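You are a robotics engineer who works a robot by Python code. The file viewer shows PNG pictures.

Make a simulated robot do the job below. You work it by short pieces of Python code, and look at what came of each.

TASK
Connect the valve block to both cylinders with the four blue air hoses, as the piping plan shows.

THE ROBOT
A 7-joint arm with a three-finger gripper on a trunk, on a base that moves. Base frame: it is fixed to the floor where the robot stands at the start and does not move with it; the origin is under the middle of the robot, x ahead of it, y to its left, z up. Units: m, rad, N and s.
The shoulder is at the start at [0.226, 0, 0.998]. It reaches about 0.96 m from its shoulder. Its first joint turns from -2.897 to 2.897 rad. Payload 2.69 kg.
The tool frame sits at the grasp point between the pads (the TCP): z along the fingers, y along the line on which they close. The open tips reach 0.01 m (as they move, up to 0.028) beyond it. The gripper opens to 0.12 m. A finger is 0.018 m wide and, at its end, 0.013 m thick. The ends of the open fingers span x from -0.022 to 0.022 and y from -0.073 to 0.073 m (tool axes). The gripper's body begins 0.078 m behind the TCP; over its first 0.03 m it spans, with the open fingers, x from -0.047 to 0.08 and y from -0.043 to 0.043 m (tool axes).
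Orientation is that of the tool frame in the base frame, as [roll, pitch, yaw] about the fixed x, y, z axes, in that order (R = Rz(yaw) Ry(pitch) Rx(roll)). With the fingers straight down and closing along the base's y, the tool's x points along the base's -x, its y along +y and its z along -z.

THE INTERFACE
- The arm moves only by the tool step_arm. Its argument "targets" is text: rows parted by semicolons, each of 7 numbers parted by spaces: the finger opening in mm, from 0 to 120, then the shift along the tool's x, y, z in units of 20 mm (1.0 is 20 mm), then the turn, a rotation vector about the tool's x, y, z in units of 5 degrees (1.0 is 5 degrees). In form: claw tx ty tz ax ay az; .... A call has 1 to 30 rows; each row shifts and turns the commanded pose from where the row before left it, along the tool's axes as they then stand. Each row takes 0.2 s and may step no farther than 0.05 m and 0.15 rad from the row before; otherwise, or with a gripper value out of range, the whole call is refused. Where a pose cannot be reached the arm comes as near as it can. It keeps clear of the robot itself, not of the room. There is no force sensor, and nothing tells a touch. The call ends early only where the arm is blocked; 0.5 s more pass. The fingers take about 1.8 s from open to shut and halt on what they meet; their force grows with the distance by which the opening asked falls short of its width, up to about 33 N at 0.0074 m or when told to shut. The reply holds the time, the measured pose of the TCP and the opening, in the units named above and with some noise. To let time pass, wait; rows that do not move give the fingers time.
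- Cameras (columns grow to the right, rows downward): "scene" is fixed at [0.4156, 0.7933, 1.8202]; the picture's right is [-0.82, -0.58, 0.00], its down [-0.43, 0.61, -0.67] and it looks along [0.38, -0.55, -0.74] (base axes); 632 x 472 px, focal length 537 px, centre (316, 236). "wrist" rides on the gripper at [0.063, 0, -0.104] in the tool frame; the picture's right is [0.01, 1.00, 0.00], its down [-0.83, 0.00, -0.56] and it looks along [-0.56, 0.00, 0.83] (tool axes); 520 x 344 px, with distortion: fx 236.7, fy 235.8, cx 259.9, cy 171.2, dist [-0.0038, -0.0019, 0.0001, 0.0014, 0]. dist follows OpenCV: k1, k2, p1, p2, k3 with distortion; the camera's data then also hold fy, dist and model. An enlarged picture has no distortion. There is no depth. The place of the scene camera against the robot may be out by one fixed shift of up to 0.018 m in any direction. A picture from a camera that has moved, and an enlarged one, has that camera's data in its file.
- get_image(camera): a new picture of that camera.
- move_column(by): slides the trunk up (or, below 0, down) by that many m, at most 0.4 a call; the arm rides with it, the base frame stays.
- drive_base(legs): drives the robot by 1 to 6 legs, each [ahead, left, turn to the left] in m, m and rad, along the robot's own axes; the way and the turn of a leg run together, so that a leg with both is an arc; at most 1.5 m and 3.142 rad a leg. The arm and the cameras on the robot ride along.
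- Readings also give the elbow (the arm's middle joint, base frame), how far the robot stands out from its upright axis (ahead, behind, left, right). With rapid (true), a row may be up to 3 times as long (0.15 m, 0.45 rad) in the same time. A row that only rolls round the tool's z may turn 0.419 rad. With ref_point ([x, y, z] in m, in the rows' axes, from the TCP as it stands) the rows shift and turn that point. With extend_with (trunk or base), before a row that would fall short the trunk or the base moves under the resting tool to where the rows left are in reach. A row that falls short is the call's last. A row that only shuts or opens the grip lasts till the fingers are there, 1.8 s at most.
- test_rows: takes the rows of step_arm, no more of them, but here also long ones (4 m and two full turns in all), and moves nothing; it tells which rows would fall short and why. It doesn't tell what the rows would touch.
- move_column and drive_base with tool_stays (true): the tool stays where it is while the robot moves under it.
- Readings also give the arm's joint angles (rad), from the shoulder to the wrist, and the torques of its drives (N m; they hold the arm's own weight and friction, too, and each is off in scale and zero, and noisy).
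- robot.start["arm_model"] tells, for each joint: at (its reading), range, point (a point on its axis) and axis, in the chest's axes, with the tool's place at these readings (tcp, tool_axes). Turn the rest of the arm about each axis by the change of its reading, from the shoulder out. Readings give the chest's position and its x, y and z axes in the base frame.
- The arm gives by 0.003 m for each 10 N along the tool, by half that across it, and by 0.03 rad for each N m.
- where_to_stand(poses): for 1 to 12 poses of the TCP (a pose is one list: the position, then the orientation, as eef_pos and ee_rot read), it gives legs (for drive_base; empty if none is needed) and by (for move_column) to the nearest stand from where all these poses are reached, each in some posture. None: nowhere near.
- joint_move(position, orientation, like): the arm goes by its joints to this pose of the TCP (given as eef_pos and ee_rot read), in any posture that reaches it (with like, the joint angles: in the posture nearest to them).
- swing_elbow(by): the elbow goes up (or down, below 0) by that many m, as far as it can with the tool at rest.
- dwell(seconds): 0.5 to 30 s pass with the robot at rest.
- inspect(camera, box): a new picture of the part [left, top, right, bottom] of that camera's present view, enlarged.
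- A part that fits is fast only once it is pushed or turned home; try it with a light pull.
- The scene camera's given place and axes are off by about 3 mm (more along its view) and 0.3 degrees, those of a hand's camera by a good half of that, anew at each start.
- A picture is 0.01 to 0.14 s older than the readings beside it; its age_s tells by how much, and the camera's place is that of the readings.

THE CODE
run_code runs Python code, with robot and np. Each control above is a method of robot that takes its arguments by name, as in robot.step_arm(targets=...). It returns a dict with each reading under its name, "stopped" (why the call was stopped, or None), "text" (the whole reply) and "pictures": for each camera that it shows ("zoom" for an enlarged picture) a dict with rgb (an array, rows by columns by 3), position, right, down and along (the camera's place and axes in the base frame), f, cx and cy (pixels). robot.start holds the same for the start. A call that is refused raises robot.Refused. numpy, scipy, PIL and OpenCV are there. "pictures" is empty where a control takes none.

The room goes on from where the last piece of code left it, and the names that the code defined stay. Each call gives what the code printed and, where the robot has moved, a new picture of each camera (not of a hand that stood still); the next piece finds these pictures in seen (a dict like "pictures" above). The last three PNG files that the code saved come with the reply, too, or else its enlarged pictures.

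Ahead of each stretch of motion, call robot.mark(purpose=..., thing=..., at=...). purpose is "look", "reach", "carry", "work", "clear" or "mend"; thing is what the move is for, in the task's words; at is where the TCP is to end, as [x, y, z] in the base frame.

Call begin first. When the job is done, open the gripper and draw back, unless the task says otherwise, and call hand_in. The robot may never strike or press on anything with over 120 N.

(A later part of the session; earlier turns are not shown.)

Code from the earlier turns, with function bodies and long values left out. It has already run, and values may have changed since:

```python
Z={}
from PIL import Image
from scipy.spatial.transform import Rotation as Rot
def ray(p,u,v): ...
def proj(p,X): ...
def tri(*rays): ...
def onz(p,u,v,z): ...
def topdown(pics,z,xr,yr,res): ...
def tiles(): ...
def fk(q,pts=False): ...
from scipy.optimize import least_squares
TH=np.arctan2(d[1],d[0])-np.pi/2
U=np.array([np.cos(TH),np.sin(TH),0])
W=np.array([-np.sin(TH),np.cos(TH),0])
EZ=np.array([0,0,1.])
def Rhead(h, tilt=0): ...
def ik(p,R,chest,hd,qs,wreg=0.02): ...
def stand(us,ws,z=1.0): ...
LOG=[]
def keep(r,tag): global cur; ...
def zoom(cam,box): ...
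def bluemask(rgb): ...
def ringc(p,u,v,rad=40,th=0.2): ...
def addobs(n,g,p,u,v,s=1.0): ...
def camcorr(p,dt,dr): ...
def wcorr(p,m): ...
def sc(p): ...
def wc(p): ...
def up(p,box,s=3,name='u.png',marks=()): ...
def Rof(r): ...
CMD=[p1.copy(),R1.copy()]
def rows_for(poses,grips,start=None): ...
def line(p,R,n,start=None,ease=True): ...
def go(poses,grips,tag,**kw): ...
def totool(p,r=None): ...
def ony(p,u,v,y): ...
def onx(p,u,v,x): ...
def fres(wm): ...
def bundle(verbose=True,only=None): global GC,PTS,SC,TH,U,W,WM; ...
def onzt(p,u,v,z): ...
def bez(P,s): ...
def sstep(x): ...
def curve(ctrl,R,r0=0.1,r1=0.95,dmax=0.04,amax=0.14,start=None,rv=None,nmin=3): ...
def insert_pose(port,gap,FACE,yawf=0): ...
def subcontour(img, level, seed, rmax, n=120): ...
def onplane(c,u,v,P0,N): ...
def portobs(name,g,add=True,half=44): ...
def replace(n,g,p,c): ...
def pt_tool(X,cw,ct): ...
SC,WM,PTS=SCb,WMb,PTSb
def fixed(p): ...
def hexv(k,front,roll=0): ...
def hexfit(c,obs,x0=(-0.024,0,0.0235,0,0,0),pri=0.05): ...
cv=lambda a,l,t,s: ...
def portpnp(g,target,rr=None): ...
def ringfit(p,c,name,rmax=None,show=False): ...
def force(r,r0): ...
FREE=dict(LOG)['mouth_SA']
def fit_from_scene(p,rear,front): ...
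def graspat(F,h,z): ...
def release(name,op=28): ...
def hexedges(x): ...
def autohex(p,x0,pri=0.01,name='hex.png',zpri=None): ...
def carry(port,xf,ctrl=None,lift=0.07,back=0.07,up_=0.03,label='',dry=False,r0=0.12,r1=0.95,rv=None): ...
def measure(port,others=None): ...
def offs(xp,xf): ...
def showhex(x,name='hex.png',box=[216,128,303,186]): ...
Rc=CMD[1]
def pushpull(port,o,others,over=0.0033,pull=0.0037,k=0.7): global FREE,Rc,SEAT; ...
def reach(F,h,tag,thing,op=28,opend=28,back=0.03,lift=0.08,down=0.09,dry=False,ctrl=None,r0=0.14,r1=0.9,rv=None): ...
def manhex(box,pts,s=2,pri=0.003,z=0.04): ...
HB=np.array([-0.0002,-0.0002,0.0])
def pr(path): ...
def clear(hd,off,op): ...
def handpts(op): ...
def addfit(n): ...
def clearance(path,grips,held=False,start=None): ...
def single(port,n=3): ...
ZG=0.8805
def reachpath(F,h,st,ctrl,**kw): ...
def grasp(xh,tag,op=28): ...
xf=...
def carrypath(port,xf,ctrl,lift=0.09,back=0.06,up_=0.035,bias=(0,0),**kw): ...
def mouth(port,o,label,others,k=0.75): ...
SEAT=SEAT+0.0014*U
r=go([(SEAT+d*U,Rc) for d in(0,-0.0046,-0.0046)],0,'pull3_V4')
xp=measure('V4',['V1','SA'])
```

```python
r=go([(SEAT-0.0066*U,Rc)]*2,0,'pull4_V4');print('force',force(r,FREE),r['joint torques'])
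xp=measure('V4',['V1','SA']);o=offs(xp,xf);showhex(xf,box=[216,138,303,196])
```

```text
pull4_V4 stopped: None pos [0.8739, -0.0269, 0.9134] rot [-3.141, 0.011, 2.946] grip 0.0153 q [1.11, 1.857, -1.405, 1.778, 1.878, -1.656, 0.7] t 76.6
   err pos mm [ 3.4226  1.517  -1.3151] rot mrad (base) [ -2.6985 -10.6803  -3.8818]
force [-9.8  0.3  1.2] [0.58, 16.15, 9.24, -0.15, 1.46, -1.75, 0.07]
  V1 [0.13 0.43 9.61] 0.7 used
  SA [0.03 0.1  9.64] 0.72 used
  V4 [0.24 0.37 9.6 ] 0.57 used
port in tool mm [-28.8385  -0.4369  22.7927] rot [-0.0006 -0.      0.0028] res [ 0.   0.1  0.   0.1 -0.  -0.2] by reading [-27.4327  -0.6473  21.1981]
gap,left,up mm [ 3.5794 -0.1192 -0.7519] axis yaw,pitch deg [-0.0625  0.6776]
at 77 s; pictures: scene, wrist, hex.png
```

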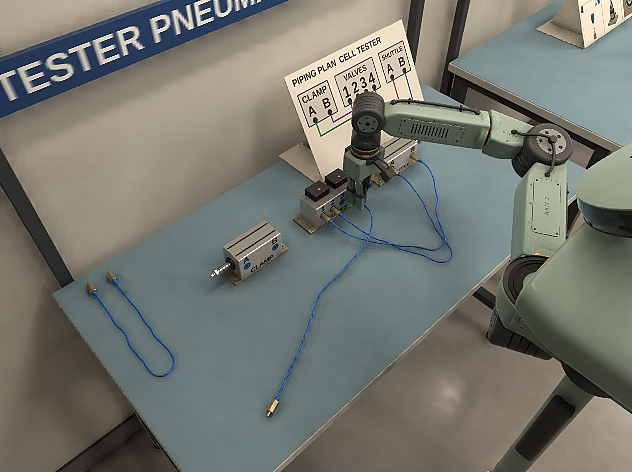

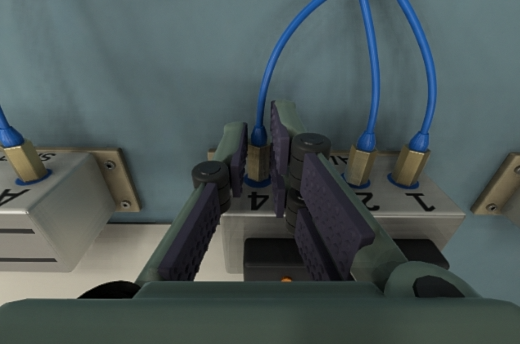

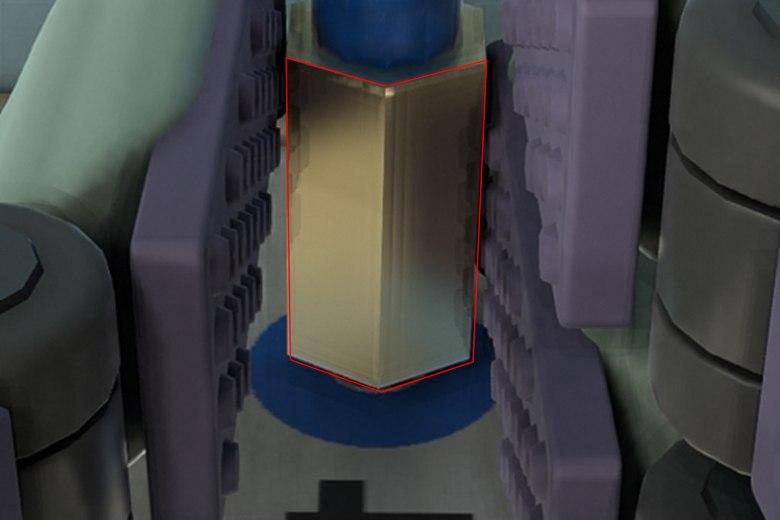

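```python
robot.mark(purpose='mend',thing='blue air hose, fitting at valve port 4 pressed home again',at=SEAT.tolist())
r=go([(SEAT+d*U,Rc) for d in(-0.011,-0.0125,-0.0125,-0.008,-0.002,0.003,0.007,0.009,0.009)],0,'push3_V4');print('force',force(r,FREE),r['joint torques'])
xp=measure('V4',['V1','SA']);o=offs(xp,xf);showhex(xf,box=[216,138,303,196])
```

```text
push3_V4 stopped: None pos [0.8796, -0.0284, 0.914] rot [3.14, -0.021, 2.957] grip 0.0153 q [1.075, 1.857, -1.429, 1.723, 1.89, -1.677, 0.67] t 78.5
   err pos mm [-6.1572  3.1612 -0.7151] rot mrad (base) [ 5.4924 20.3315  7.1044]
force [17.4 -1.7  2.4] [-0.23, 18.14, 12.27, -7.57, -3.3, 3.4, 0.16]
  V1 [-1.2  -0.46  9.61] 0.69 used
  SA [-1.86 -0.86  9.66] 0.72 used
  V4 [-1.13 -0.63  9.67] 0.45 
port in tool mm [-22.5681  -0.1706  22.0041] rot [-0.0005 -0.      0.0007] res [ 0. -0. -0.  0.] by reading [-22.2234  -0.5693  21.0318]
gap,left,up mm [-2.7019  0.0604  0.0541] axis yaw,pitch deg [ 0.4471 -1.1573]
at 79 s; pictures: scene, wrist, hex.png
```

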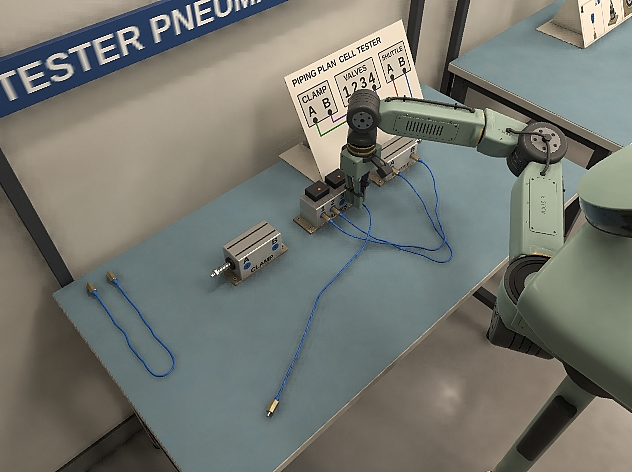

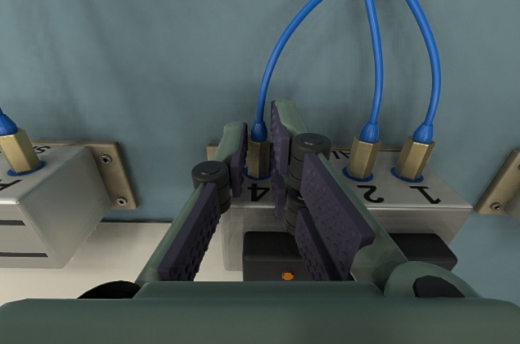

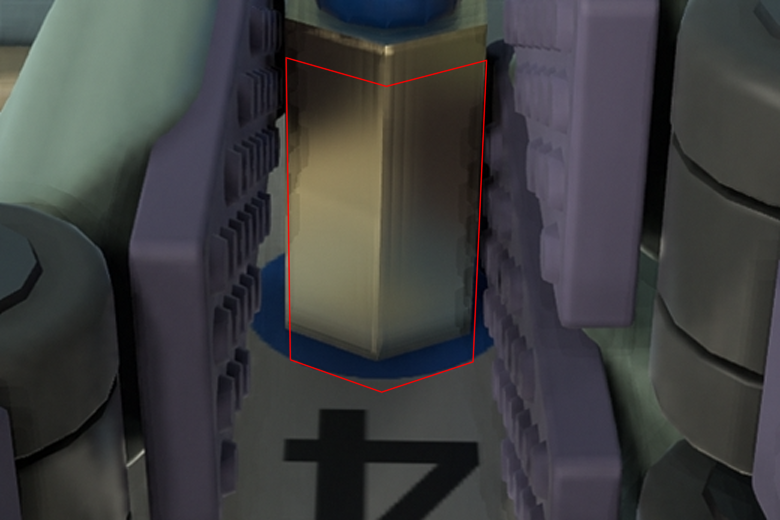

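```python
xf_old=xf.copy();xf=xf.copy();xf[:3]=xp[:3]-HB
SEAT=SEAT+0.0027*U
robot.mark(purpose='work',thing='blue air hose, light pull at valve port 4',at=(SEAT-0.0053*U).tolist())
r=go([(SEAT+d*U,Rc) for d in(0.001,-0.003,-0.0053,-0.0053)],0,'pull5_V4');print('force',force(r,FREE),r['joint torques'])
xp=measure('V4',['V1','SA']);o=offs(xp,xf);showhex(xf,box=[216,138,303,196])
```

```text
pull5_V4 stopped: None pos [0.8788, -0.0284, 0.9129] rot [3.139, 0.008, 2.953] grip 0.0153 q [1.101, 1.854, -1.414, 1.761, 1.876, -1.656, 0.688] t 79.5
   err pos mm [ 4.4047  0.8232 -1.8151] rot mrad (base) [ 1.0338 -8.3458  3.1318]
force [-9.7 -2.5  3.4] [1.66, 16.67, 9.61, -1.78, 0.86, -2.26, 0.08]
  V1 [-1.01 -0.88  9.61] 0.7 used
  SA [-2.13 -1.72  9.7 ] 0.72 used
  V4 [-0.96 -1.17  9.64] 0.49 used
port in tool mm [-24.2032  -0.2297  21.9228] rot [0.0001 0.     0.0002] res [ 0.   0.1  0.   0.  -0.  -0.1] by reading [-22.4007  -0.352   20.5737]
gap,left,up mm [ 1.635  -0.0355  0.0942] axis yaw,pitch deg [0.1902 0.5037]
at 79 s; pictures: scene, wrist, hex.png
```

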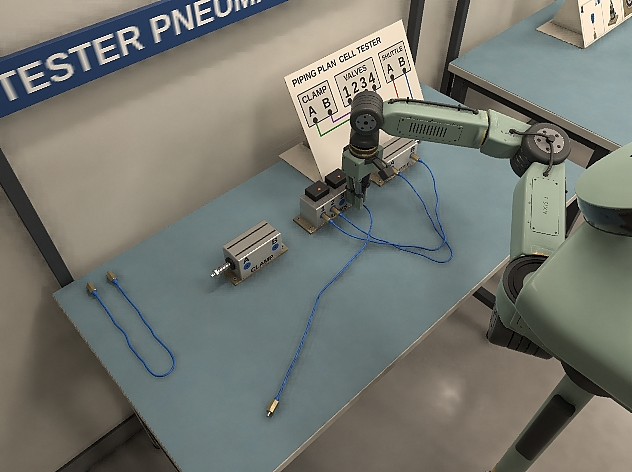

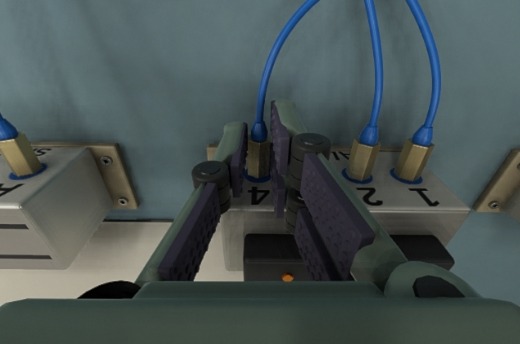

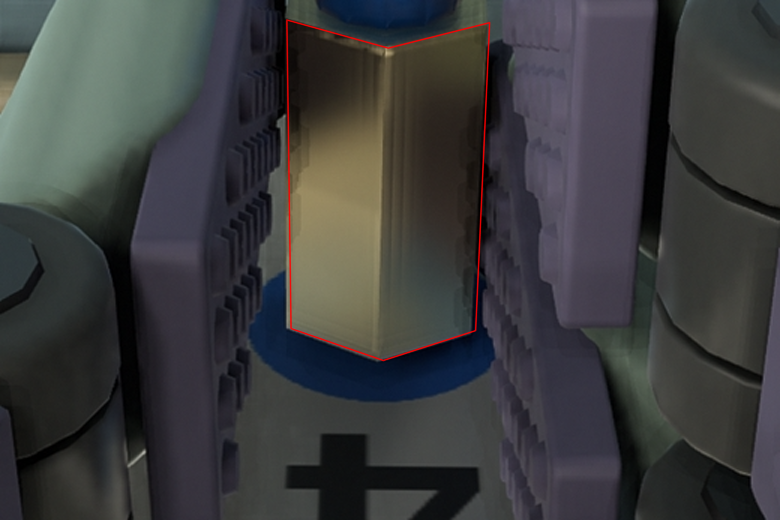

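```python
Z['t_v']=zoom('wrist',[345,128,445,194]);up(Z['t_v'],[0,0,520,343],2,'u.png')
Z['t_sa']=zoom('wrist',[0,125,87,183]);up(Z['t_sa'],[0,0,520,347],2,'u2.png')
Z['t_s']=zoom('scene',[370,140,440,192]);up(Z['t_s'],[120,60,560,400],2,'s.png')
```

```text
at 79 s; pictures: u.png, u2.png, s.png
```

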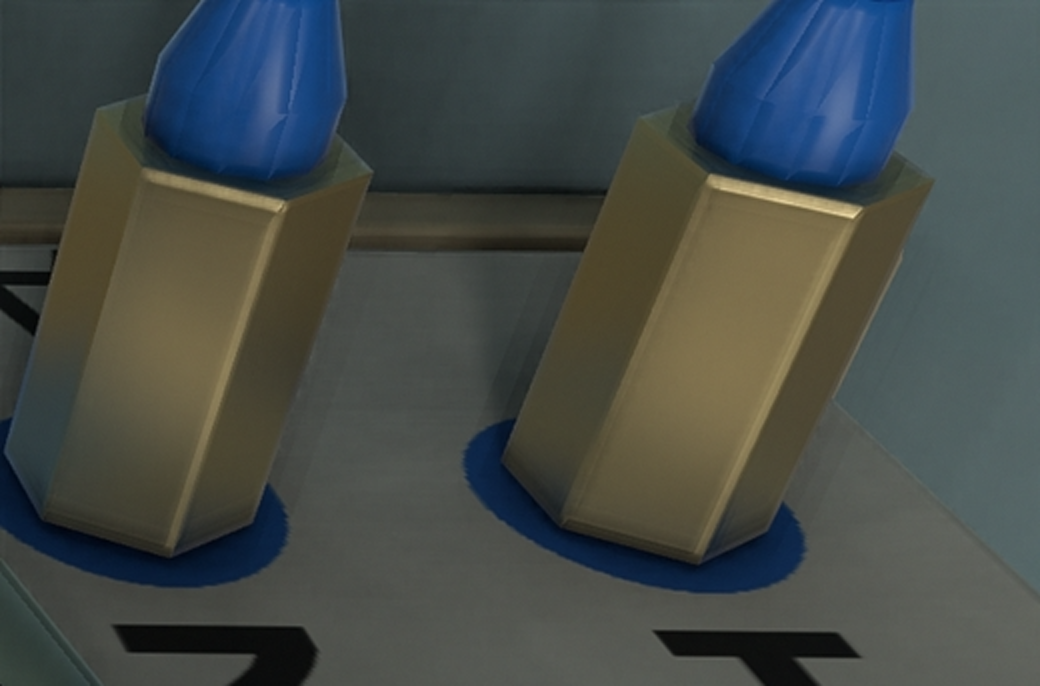

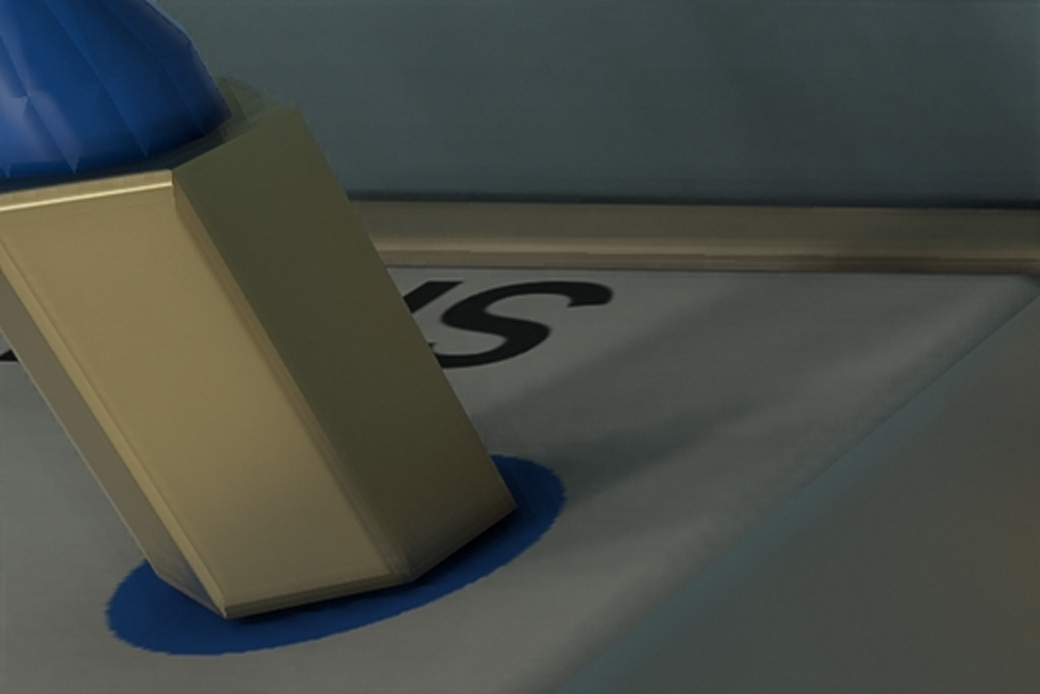

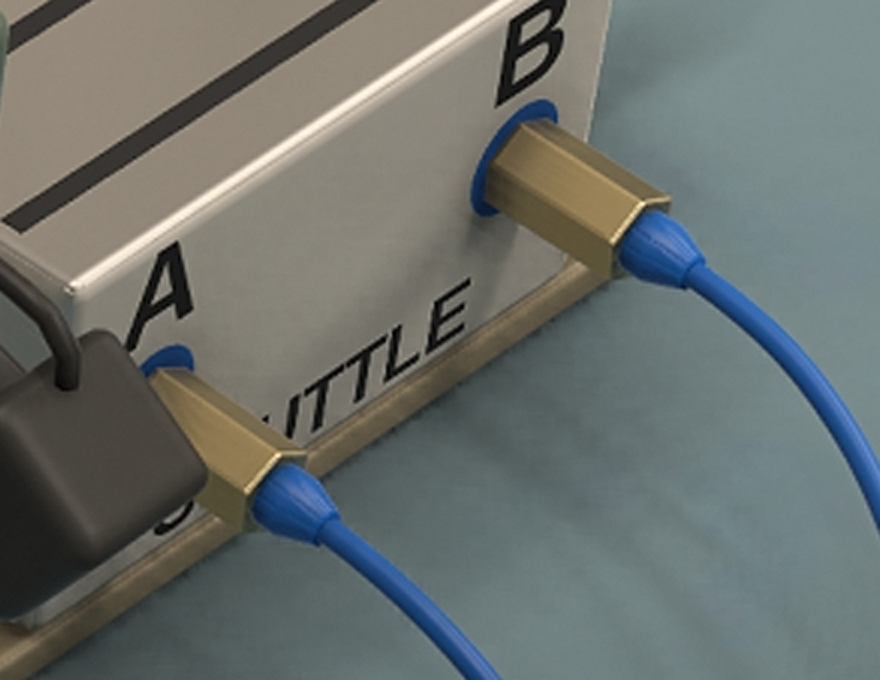

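```python
def gapfit(p,c,name,ob,rfix=True):
    o=ringfit(p,c,name);C=PTS[name]+o[1][0]/1000*W+o[1][1]/1000*EZ
    if rfix:C=c['position']+(C-c['position'])*9.59/o[1][2]
    R0=Rhead(TH)
    def res(x):
        R=R0@Rot.from_rotvec(x[1:4]).as_matrix();Fc=C-x[0]*U+x[4]*W+x[5]*EZ
        return np.r_[np.ravel([proj(c,Fc+R@hexv(k,fr))-uv for k,fr,uv in ob])/0.7,x[4:6]/0.00008]
    s=least_squares(res,np.zeros(6),x_scale=[1e-3,1e-2,1e-2,1e-2,1e-3,1e-3]);sd=np.sqrt(np.diag(np.linalg.inv(s.jac.T@s.jac)))
    print(name,'gap mm %.2f +- %.2f'%(s.x[0]*1000,sd[0]*1000),'roll,pitch,yaw',np.degrees(s.x[1:4]).round(1),'off',s.x[4:]*1000,'rms',np.sqrt(np.mean(s.fun**2)).round(2),'ring',o[1].round(2),round(o[2],2))
mk=lambda L,l=0,t=0,s=2:[(k,fr,cv(a,l,t,s)) for k,fr,a in L]
gapfit(Z['t_v'],wc(Z['t_v']),'V2',mk([(0,0,(283,203)),(-1,0,(145,168)),(-2,0,(100,108)),(1,0,(372,172)),(0,1,(172,556)),(-1,1,(42,517)),(-2,1,(6,455)),(1,1,(252,522))]))
gapfit(Z['t_v'],wc(Z['t_v']),'V1',mk([(0,0,(863,210)),(-1,0,(710,175)),(-2,0,(640,118)),(1,0,(934,180)),(0,1,(700,564)),(-1,1,(562,525)),(-2,1,(503,462)),(1,1,(768,530))]))
gapfit(Z['t_sa'],wc(Z['t_sa']),'SA',mk([(0,1,(226,618)),(-1,1,(158,576)),(1,1,(410,581)),(2,1,(516,509)),(1,0,(173,170)),(2,0,(299,110))]))
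gapfit(Z['t_s'],sc(Z['t_s']),'SB',mk([(0,1,(522,123)),(1,1,(490,158)),(2,1,(484,196)),(-1,1,(555,121)),(0,0,(643,205)),(1,0,(612,241)),(2,0,(606,277)),(-1,0,(672,198))],120,60),rfix=False)
```

```text
V2 gap mm 0.49 +- 0.08 roll,pitch,yaw [-0.1 -0.6  0.4] off [ 0.0683 -0.0232] rms 1.28 ring [-1.03 -1.    9.62] 0.45
V1 gap mm 0.31 +- 0.07 roll,pitch,yaw [ 0.5 -1.4  0.5] off [ 0.0606 -0.0147] rms 0.97 ring [-1.01 -0.89  9.61] 0.7
SA gap mm 0.43 +- 0.06 roll,pitch,yaw [ 0.6 -1.4  1.4] off [ 0.0359 -0.0953] rms 0.99 ring [-2.1 -1.7  9.7] 0.72
SB gap mm 0.79 +- 0.14 roll,pitch,yaw [2.5 0.8 3.4] off [-0.0611  0.0609] rms 1.45 ring [-0.06 -0.28  9.62] 0.7
at 79 s; pictures: none, as the robot has not moved
```

```python
def about(p,R,e,rv):
    Q=Rot.from_rotvec(rv).as_matrix();c=p+R@e;return (c-Q@R@e,Q@R)
def ax(d,comp=0.0028):
    return about(SEAT+d*U,Rc,xf[:3],-W*comp*1000*max(d,0))
robot.mark(purpose='mend',thing='blue air hose, fitting at valve port 4 pressed home again',at=SEAT.tolist())
r=go([ax(d) for d in(-0.011,-0.0125,-0.0125,-0.008,-0.002,0.003,0.0052,0.0052)],0,'push4_V4');print('force',force(r,FREE),r['joint torques'])
xp=measure('V4',['V1','SA']);o=offs(xp,xf);showhex(xf,box=[216,138,303,196])
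```

```text
push4_V4 stopped: None pos [0.8803, -0.03, 0.9142] rot [-3.137, -0.002, 2.958] grip 0.0153 q [1.08, 1.848, -1.417, 1.738, 1.871, -1.674, 0.681] t 81.1
   err pos mm [-4.0683  1.2754 -0.1871] rot mrad (base) [-1.2623 17.0947  8.0922]
force [13.6 -0.  -0.8] [-0.93, 16.51, 11.09, -5.64, -2.41, 2.79, 0.06]
  V1 [-2.78  1.14  9.47] 0.69 used
  SA [-0.48  0.41  9.57] 0.72 used
  V4 [-1.31  0.85  9.58] 0.45 
port in tool mm [-22.6133  -0.2695  22.5387] rot [ 0.0005  0.     -0.0007] res [-0.  0.  0. -0.] by reading [-20.8393   0.9872  21.6488]
gap,left,up mm [ 0.0459 -0.1003 -0.5343] axis yaw,pitch deg [ 0.424  -0.0644]
at 81 s; pictures: scene, wrist, hex.png
```

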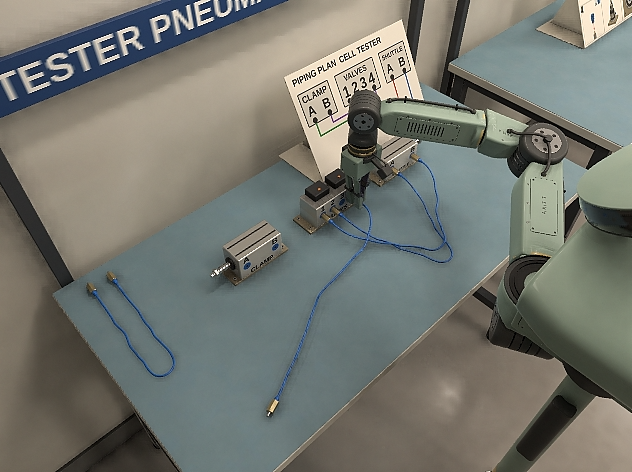

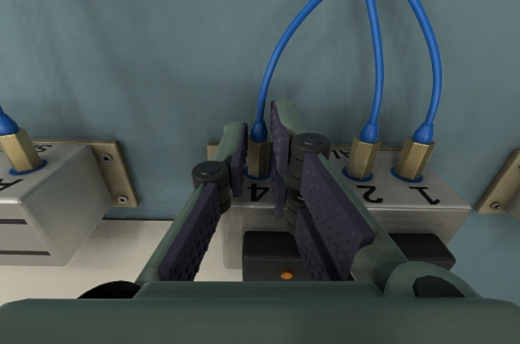

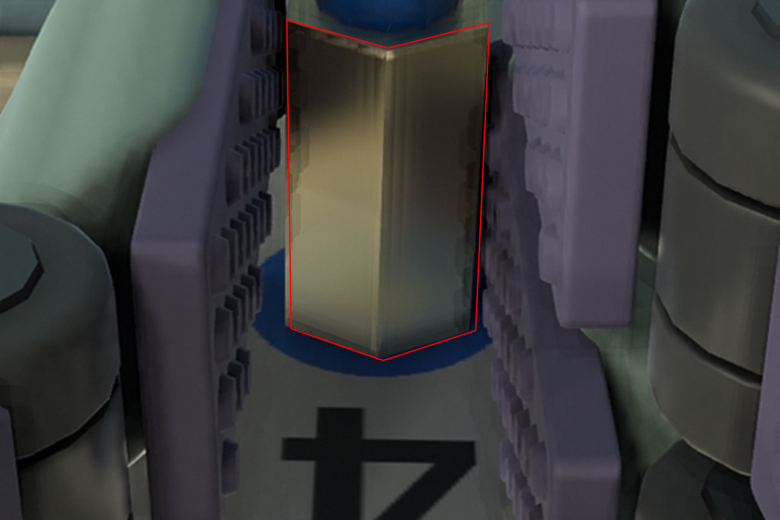

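```python
robot.mark(purpose='work',thing='blue air hose, light pull at valve port 4',at=(SEAT-0.0022*U).tolist())
r=go([ax(d) for d in(0.001,-0.0022,-0.0022)],0,'pull6_V4');print('force',force(r,FREE),r['joint torques'])
xp=measure('V4',['V1','SA']);o=offs(xp,xf);showhex(xf,box=[216,138,303,196])
Z['r_s']=zoom('scene',[240,385,315,441]);up(Z['r_s'],[150,60,450,360],3,'u.png')
```

```text
pull6_V4 stopped: None pos [0.8801, -0.03, 0.9139] rot [-3.14, 0.009, 2.954] grip 0.0153 q [1.093, 1.847, -1.41, 1.752, 1.868, -1.669, 0.688] t 81.8
   err pos mm [ 2.6683 -0.152  -0.8151] rot mrad (base) [-3.2608 -8.5384  4.1142]
force [-5.9 -1.5  1.7] [1.45, 16.32, 9.7, -1.37, 0.43, -1.29, 0.08]
  V1 [0.39 0.02 9.61] 0.7 used
  SA [0.63 0.2  9.6 ] 0.72 used
  V4 [0.43 0.14 9.6 ] 0.44 
port in tool mm [-22.6066  -0.27    22.4206] rot [ 0.0005  0.     -0.0007] res [-0.  0.  0. -0.] by reading [-20.7953   1.0426  21.5811]
gap,left,up mm [ 0.0436 -0.0992 -0.416 ] axis yaw,pitch deg [0.1964 0.5637]
at 82 s; pictures: scene, wrist, hex.png, u.png
```

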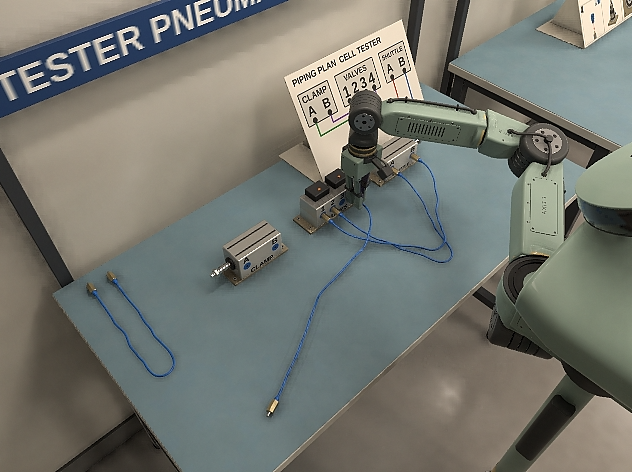

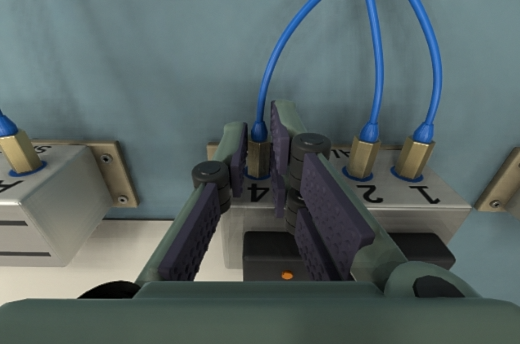

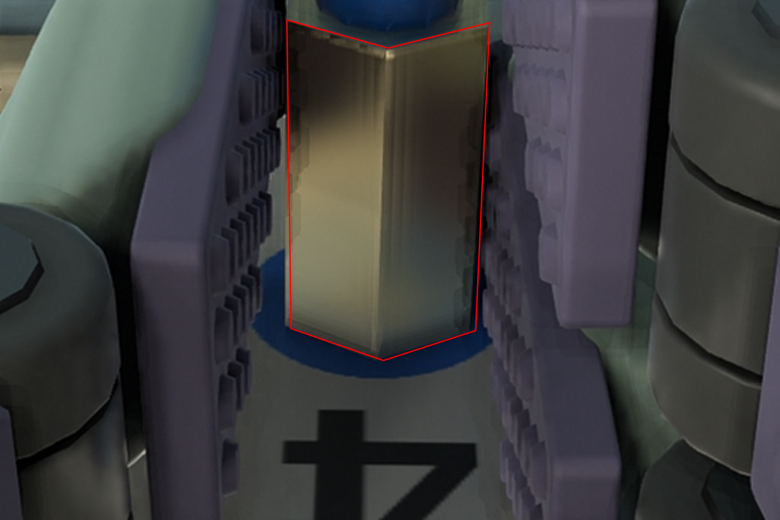

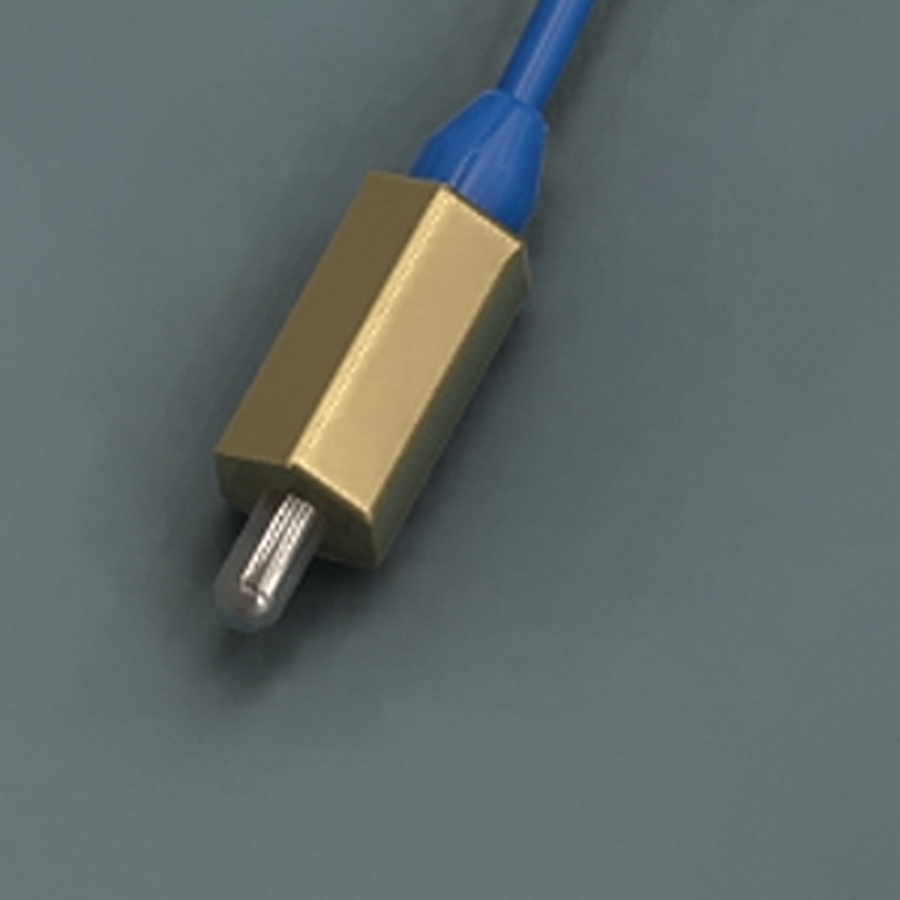

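```python
addfit('V4')
def release(name,op=28,d=0.0003):
    robot.mark(purpose='clear',thing='blue air hose, fitting in '+name,at=(SEAT+d*U).tolist())
    r=go([(SEAT-0.0005*U,Rc)]*2,[0,op],'rel_'+name)
    assert r['gripper_width']>op/1000-0.004
F,h=fit_from_scene(Z['r_s'],cv((441,186),150,60,3),cv((291,465),150,60,3));print(F@U,F@W)
st=(SEAT-0.0005*U,Rc)
path=reachpath(F,h,st,[0.80*U+0.17*W+1.0*EZ],r0=0.17,r1=0.88,dmax=0.047)
grips=[26]*2+[28]*(len(path)-2);pr(path);clearance(path,grips,start=st)
t=robot.test_rows(targets=rows_for([st]+path,[26]+grips))['text'];print(t)
if 'every row' in t:
    release('valve port 4',op=26)
    robot.mark(purpose='reach',thing='blue air hose (near left one), free fitting',at=graspat(F,h,ZG).tolist())
    r=go(path,grips,'pre_h2n')
    p=zoom('wrist',[216,112,303,170]);up(p,[0,0,520,347],2,'u.png')
    Z['u_s']=zoom('scene',[308,185,368,230]);Image.fromarray(Z['u_s']['rgb']).save('s.png')
```

```text
front [0.7305 0.5027 0.8642] heading 100.82277334931348 len 0.023404111180677055
0.6141699794340503 0.6396471138721972
0.866 0.148 0.934 -11
0.853 0.16 0.963 -10
0.841 0.175 0.974 -2
0.829 0.193 0.98 5
0.816 0.213 0.984 13
0.803 0.235 0.986 20
0.789 0.259 0.987 28
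0.775 0.285 0.987 35
0.761 0.313 0.986 43
0.746 0.343 0.984 50
0.73 0.374 0.982 58
0.714 0.407 0.978 66
0.698 0.442 0.973 73
0.682 0.479 0.967 81
0.665 0.517 0.959 88
0.648 0.556 0.947 96
0.633 0.594 0.93 101
0.625 0.614 0.911 101
0.624 0.617 0.898 101
{'valve': (np.float64(0.9), 0), 'sol': (np.float64(9.5), 0), 'V4': (np.float64(3.9), 0), 'V4cone': (np.float64(6.1), 0)}
every row is in reach
rel_valve port 4 stopped: None pos [0.879, -0.0301, 0.9139] rot [-3.137, 0.001, 2.954] grip 0.0264 q [1.087, 1.847, -1.414, 1.744, 1.868, -1.676, 0.681] t 82.7
   err pos mm [-0.0968  0.0906 -0.8151] rot mrad (base) [-4.6988 -0.1163  4.1191]
pre_h2n stopped: None pos [0.7342, 0.4796, 0.8966] rot [-3.139, -0.005, -1.38] grip 0.028 q [-0.005, 1.874, -1.431, 1.908, 1.904, -1.602, -0.021] t 87.0
   err pos mm [-0.887   0.9292 -1.9   ] rot mrad (base) [-4.4209 -3.4896  1.9098]
at 87 s; pictures: scene, wrist, u.png, s.png
```

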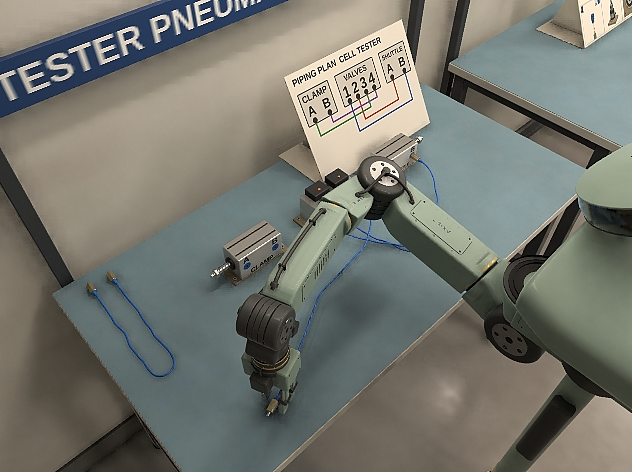

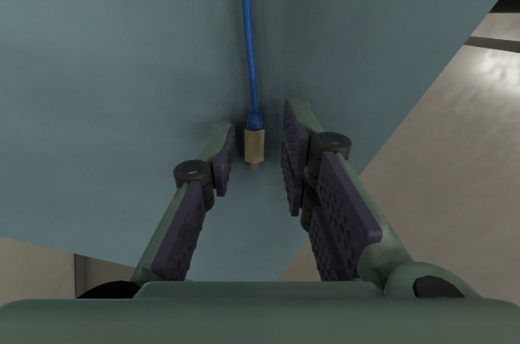

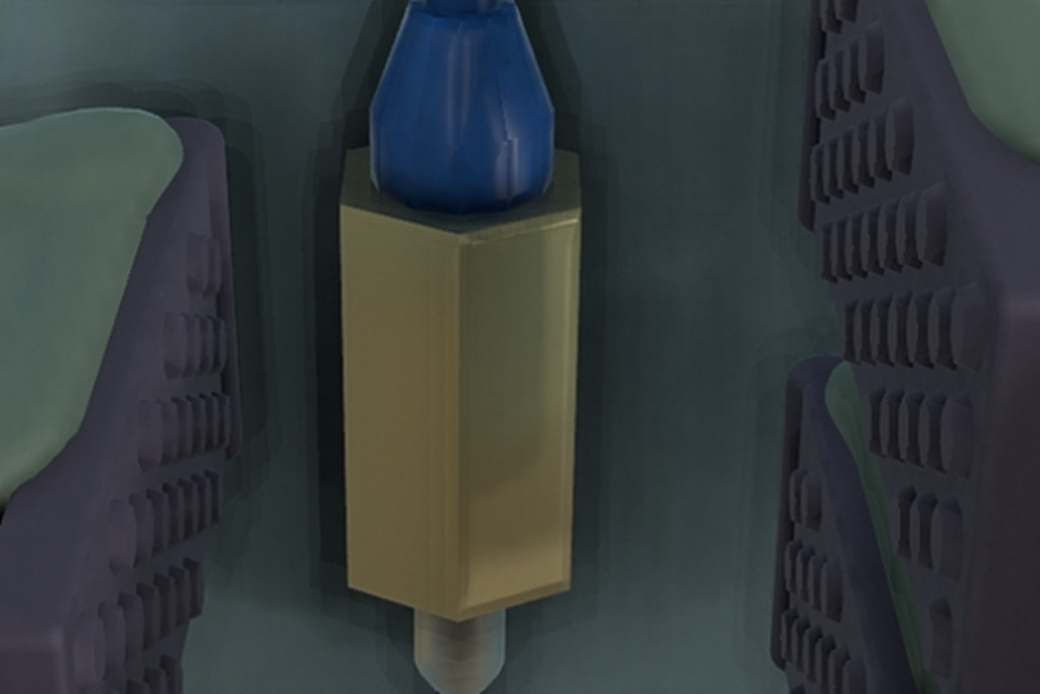

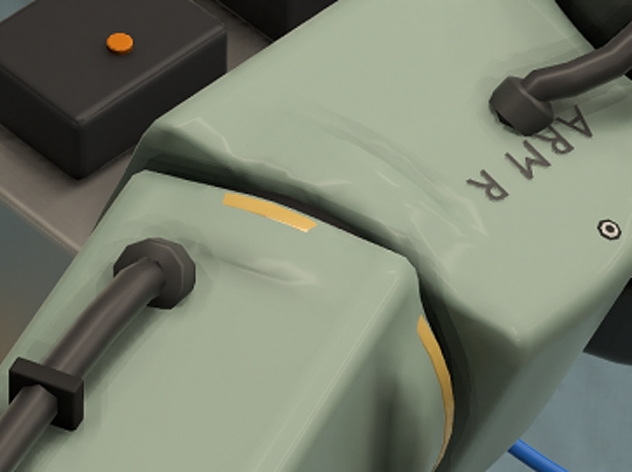

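```python
xh=manhex([216,112,303,170],[(460,233),(340,205),(581,207),(347,151),(578,153),(458,621),(348,588),(570,588)])
WANT=np.array([-0.0238,-0.0002,0.0236])
grasp(xh,'h2n')
```

```text
face mm [-23.6872  -3.      40.6283] rot deg [ 0.2601 -0.0625  0.6658] rms 0.39 sd [0.1172 0.0418 0.2306] [0.2703 0.0814 0.1047]
grasp_h2n stopped: None pos [0.7368, 0.4789, 0.88] rot [-3.139, -0.003, -1.38] grip 0.0152 q [-0.003, 1.848, -1.456, 1.918, 1.871, -1.585, -0.019] t 88.7
   err pos mm [-1.1171 -0.1158 -1.4798] rot mrad (base) [-2.4568 -3.1122  1.9072]
at 89 s; pictures: scene, wrist, u.png
```

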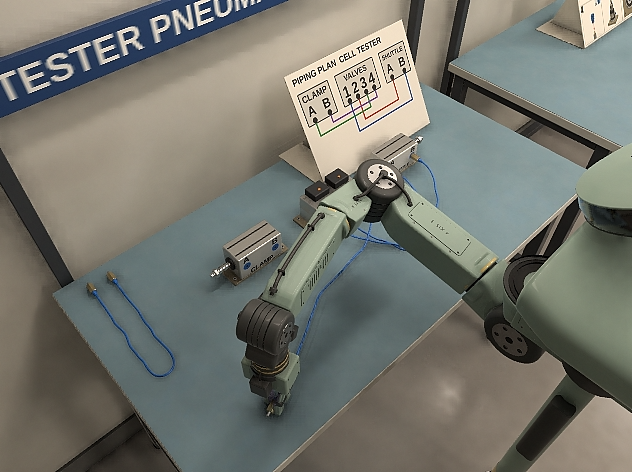

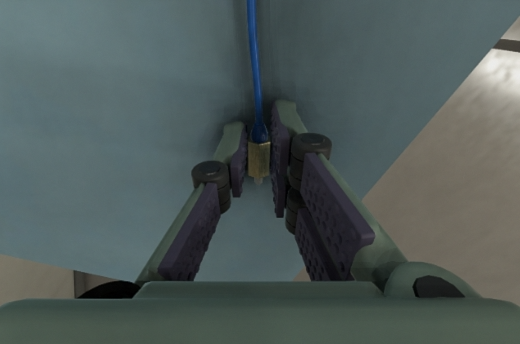

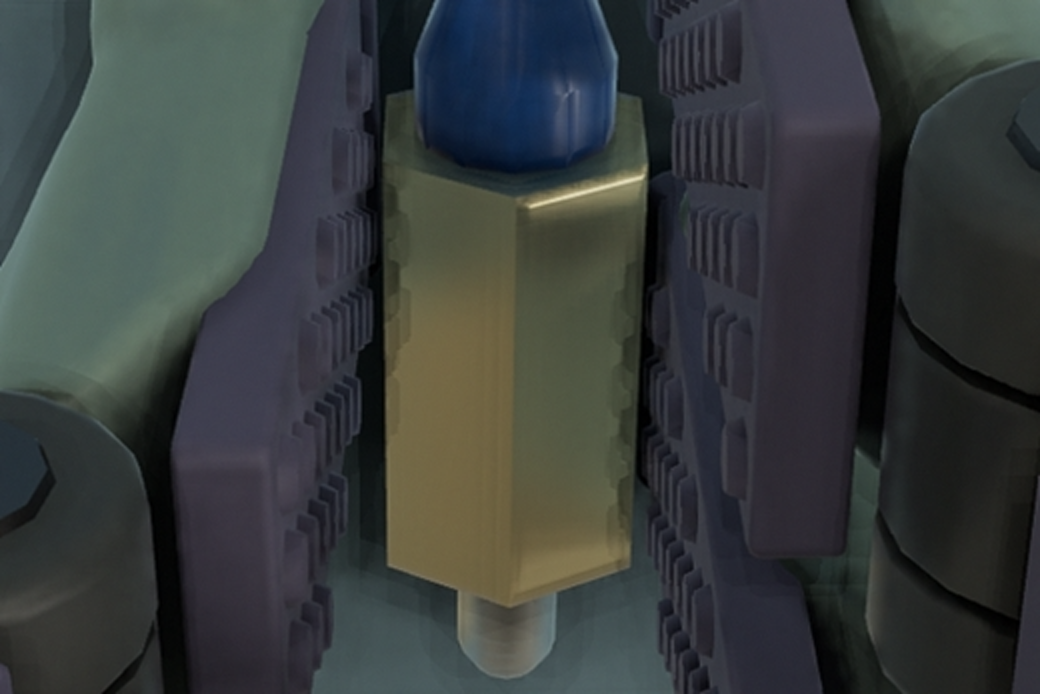

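```python
xf=manhex([216,128,303,186],[(517,197),(383,163),(649,165),(388,95),(642,98),(509,607),(388,567),(630,568)],z=0.0235,pri=0.005)
path=carrypath('CB',xf,[0.74*U+0.56*W+0.945*EZ],lift=0.07,back=0.08,up_=0.015,r0=0.08,r1=0.8,bias=(-0.0005,0.0005))
robot.mark(purpose='carry',thing='blue air hose, fitting to Clamp B',at=path[-1][0].tolist())
r=go(path,0,'pre_CB')
offs(single('CB'),xf)
xp=measure('CB');o=offs(xp,xf);showhex(xf,box=[210,136,320,209])
```

```text
face mm [-24.0746  -0.0903  23.6898] rot deg [ 0.412  -0.0667  0.7508] rms 0.32 sd [0.1167 0.0379 0.1929] [0.2394 0.1202 0.0961]
0.629 0.616 0.898 101
0.637 0.611 0.911 95
0.646 0.604 0.92 88
0.656 0.596 0.926 80
0.666 0.587 0.93 73
0.676 0.577 0.933 65
0.686 0.566 0.935 58
0.696 0.554 0.936 50
0.706 0.541 0.937 43
0.716 0.528 0.937 35
0.726 0.514 0.937 28
0.737 0.499 0.936 20
0.748 0.483 0.935 13
0.759 0.466 0.934 5
0.773 0.447 0.931 -2
0.789 0.427 0.928 -10
0.814 0.402 0.923 -11
0.836 0.392 0.918 -11
0.847 0.391 0.916 -11
{'clamp': (np.float64(8.2), 18)}
every row is in reach
pre_CB stopped: None pos [0.908, 0.2141, 0.9147] rot [-3.141, 0.0, 2.958] grip 0.0152 q [0.595, 1.883, -1.435, 1.751, 1.901, -1.642, 1.175] t 93.0
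   err pos mm [-0.256   1.5364 -1.3311] rot mrad (base) [-0.5824  0.11    6.2424]
by ring size [[-44.2449  -0.7918  23.8071]
 [-44.2521  -0.7889  23.8018]
 [-44.2429  -0.7827  23.8057]] 1.0
gap,left,up mm [19.9779 -0.1111 -0.1147] axis yaw,pitch deg [0.3579 0.0699]
  V1 [-0.13  0.2   9.6 ] 0.72 used
  CA [-0.6   0.84  9.53] 0.89 used
  CB [-0.18  0.56  9.56] 1.0 used
port in tool mm [-44.4163  -0.7901  23.9944] rot [-0.0006 -0.     -0.0005] res [-0.  -0.1 -0.  -0.1  0.   0.2] by reading [-42.8224  -1.141   22.1594]
gap,left,up mm [20.1475 -0.1211 -0.3042] axis yaw,pitch deg [0.3279 0.0697]
at 93 s; pictures: scene, wrist, hex.png
```

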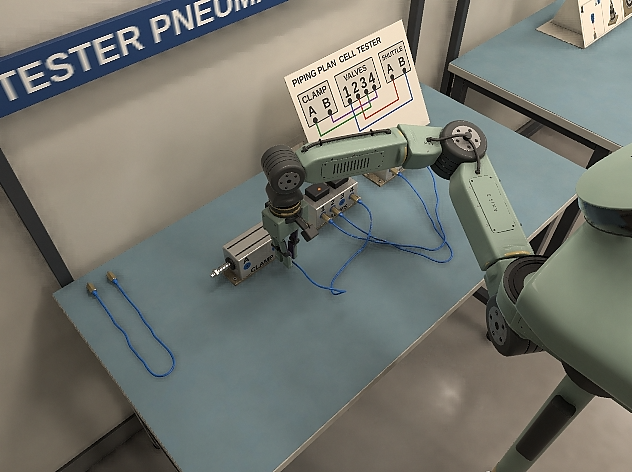

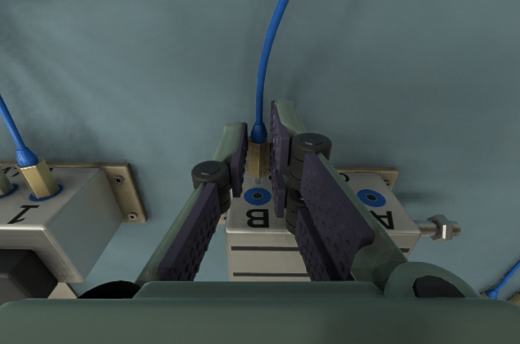

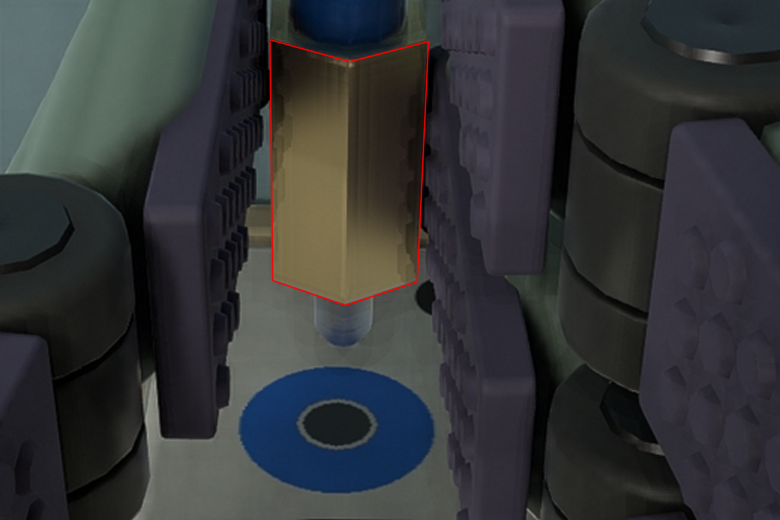

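```python
def press(port,o,label,others,over=0.0053,k=0.7):
    global SEAT,Rc,FREE
    FREE=cur;Rc=CMD[1];SEAT=CMD[0]+k*o[1]*W+k*o[2]*EZ+o[0]*U
    robot.mark(purpose='work',thing='blue air hose, fitting into '+label,at=SEAT.tolist())
    ds=[d for d in(-0.0145,) if o[0]>0.0155]+[-0.0105,-0.006,-0.001,0.003,over,over]
    r=go([ax(d) for d in ds],0,'push_'+port);Fp=force(r,FREE);print('force u,w,z',Fp)
    xp=measure(port,others);o2=offs(xp,xf);showhex(xf,name='hex0.png',box=[216,138,303,196]);return Fp,o2,xp
def lightpull(port,others,pull=0.0021):
    r=go([ax(d) for d in(0.001,-pull,-pull)],0,'pull_'+port);print('force u,w,z',force(r,FREE))
    xp=measure(port,others);offs(xp,xf);showhex(xf,box=[216,138,303,196])
Fp,o2,xp=press('CB',o,'Clamp B',['V1','CA'])
if Fp[0]>11.5 and o2[0]<0.0004:
    SEAT=SEAT+(0.0053-Fp[0]/2600)*U;lightpull('CB',['V1','CA'])
```

```text
push_CB stopped: None pos [0.9286, 0.2093, 0.9152] rot [3.14, 0.001, 2.959] grip 0.0152 q [0.569, 1.885, -1.461, 1.674, 1.895, -1.642, 1.117] t 94.7
   err pos mm [-4.2225  1.8781 -0.2583] rot mrad (base) [ 4.3183 13.2687  7.255 ]
force u,w,z [13.5 -0.6 -0.4]
  V1 [2.2  2.06 9.44] 0.72 used
  CA [-2.06  2.71  9.39] 1.0 used
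  CB [-0.46  2.57  9.39] 0.48 used
port in tool mm [-23.9627  -0.2998  23.7056] rot [-0.0008 -0.      0.0018] res [-0.   0.1 -0.   0.2  0.  -0.3] by reading [-21.6694  -0.2534  22.6801]
gap,left,up mm [-0.3116 -0.0165 -0.0161] axis yaw,pitch deg [0.5172 0.1252]
pull_CB stopped: None pos [0.9284, 0.2093, 0.915] rot [3.139, 0.005, 2.956] grip 0.0152 q [0.572, 1.885, -1.454, 1.682, 1.892, -1.642, 1.126] t 95.3
   err pos mm [ 2.3785  0.4786 -0.8181] rot mrad (base) [ 1.614  -5.396   4.2488]
force u,w,z [-4.9 -0.8  0.9]
  V1 [1.72 1.39 9.48] 0.72 used
  CA [-1.69  1.62  9.41] 1.0 used
  CB [-0.25  1.73  9.33] 0.46 used
port in tool mm [-24.0137  -0.3205  23.6767] rot [-0.0009 -0.      0.0032] res [ 0.   0.2  0.   0.4 -0.  -0.6] by reading [-21.7767  -0.1738  22.5675]
gap,left,up mm [-0.2603 -0.0357  0.0118] axis yaw,pitch deg [0.4266 0.3536]
at 95 s; pictures: scene, wrist, hex0.png, hex.png
```

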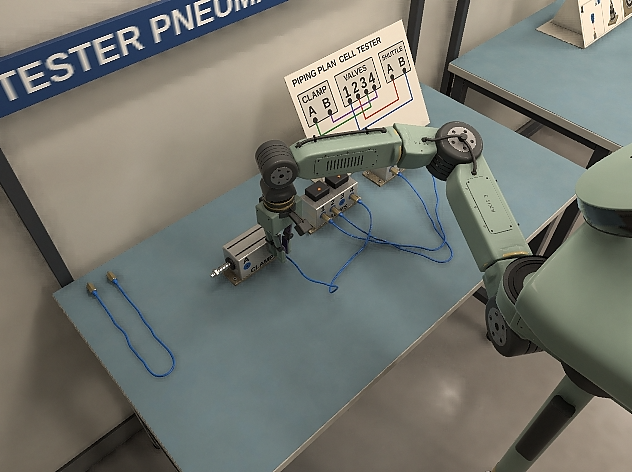

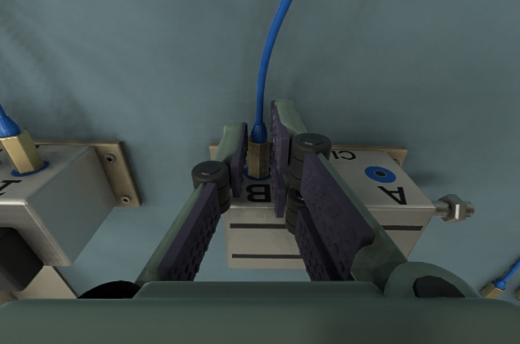

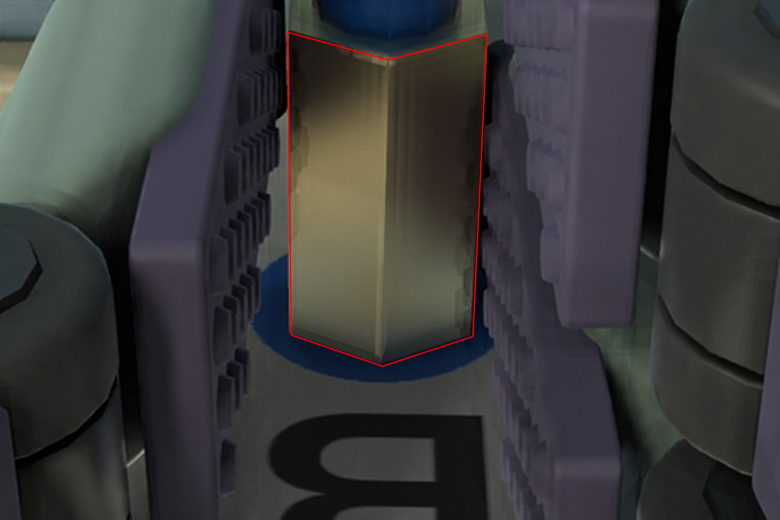

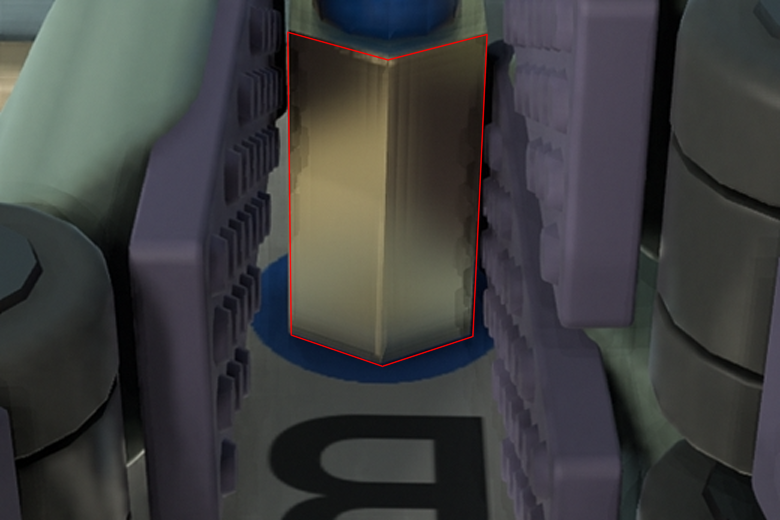

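```python
Z['v_s']=zoom('scene',[312,186,372,231]);up(Z['v_s'],[90,40,560,400],2,'u.png')
Z['v_w']=zoom('wrist',[0,122,87,180]);up(Z['v_w'],[0,0,520,347],2,'u2.png')
```

```text
at 95 s; pictures: u.png, u2.png
```

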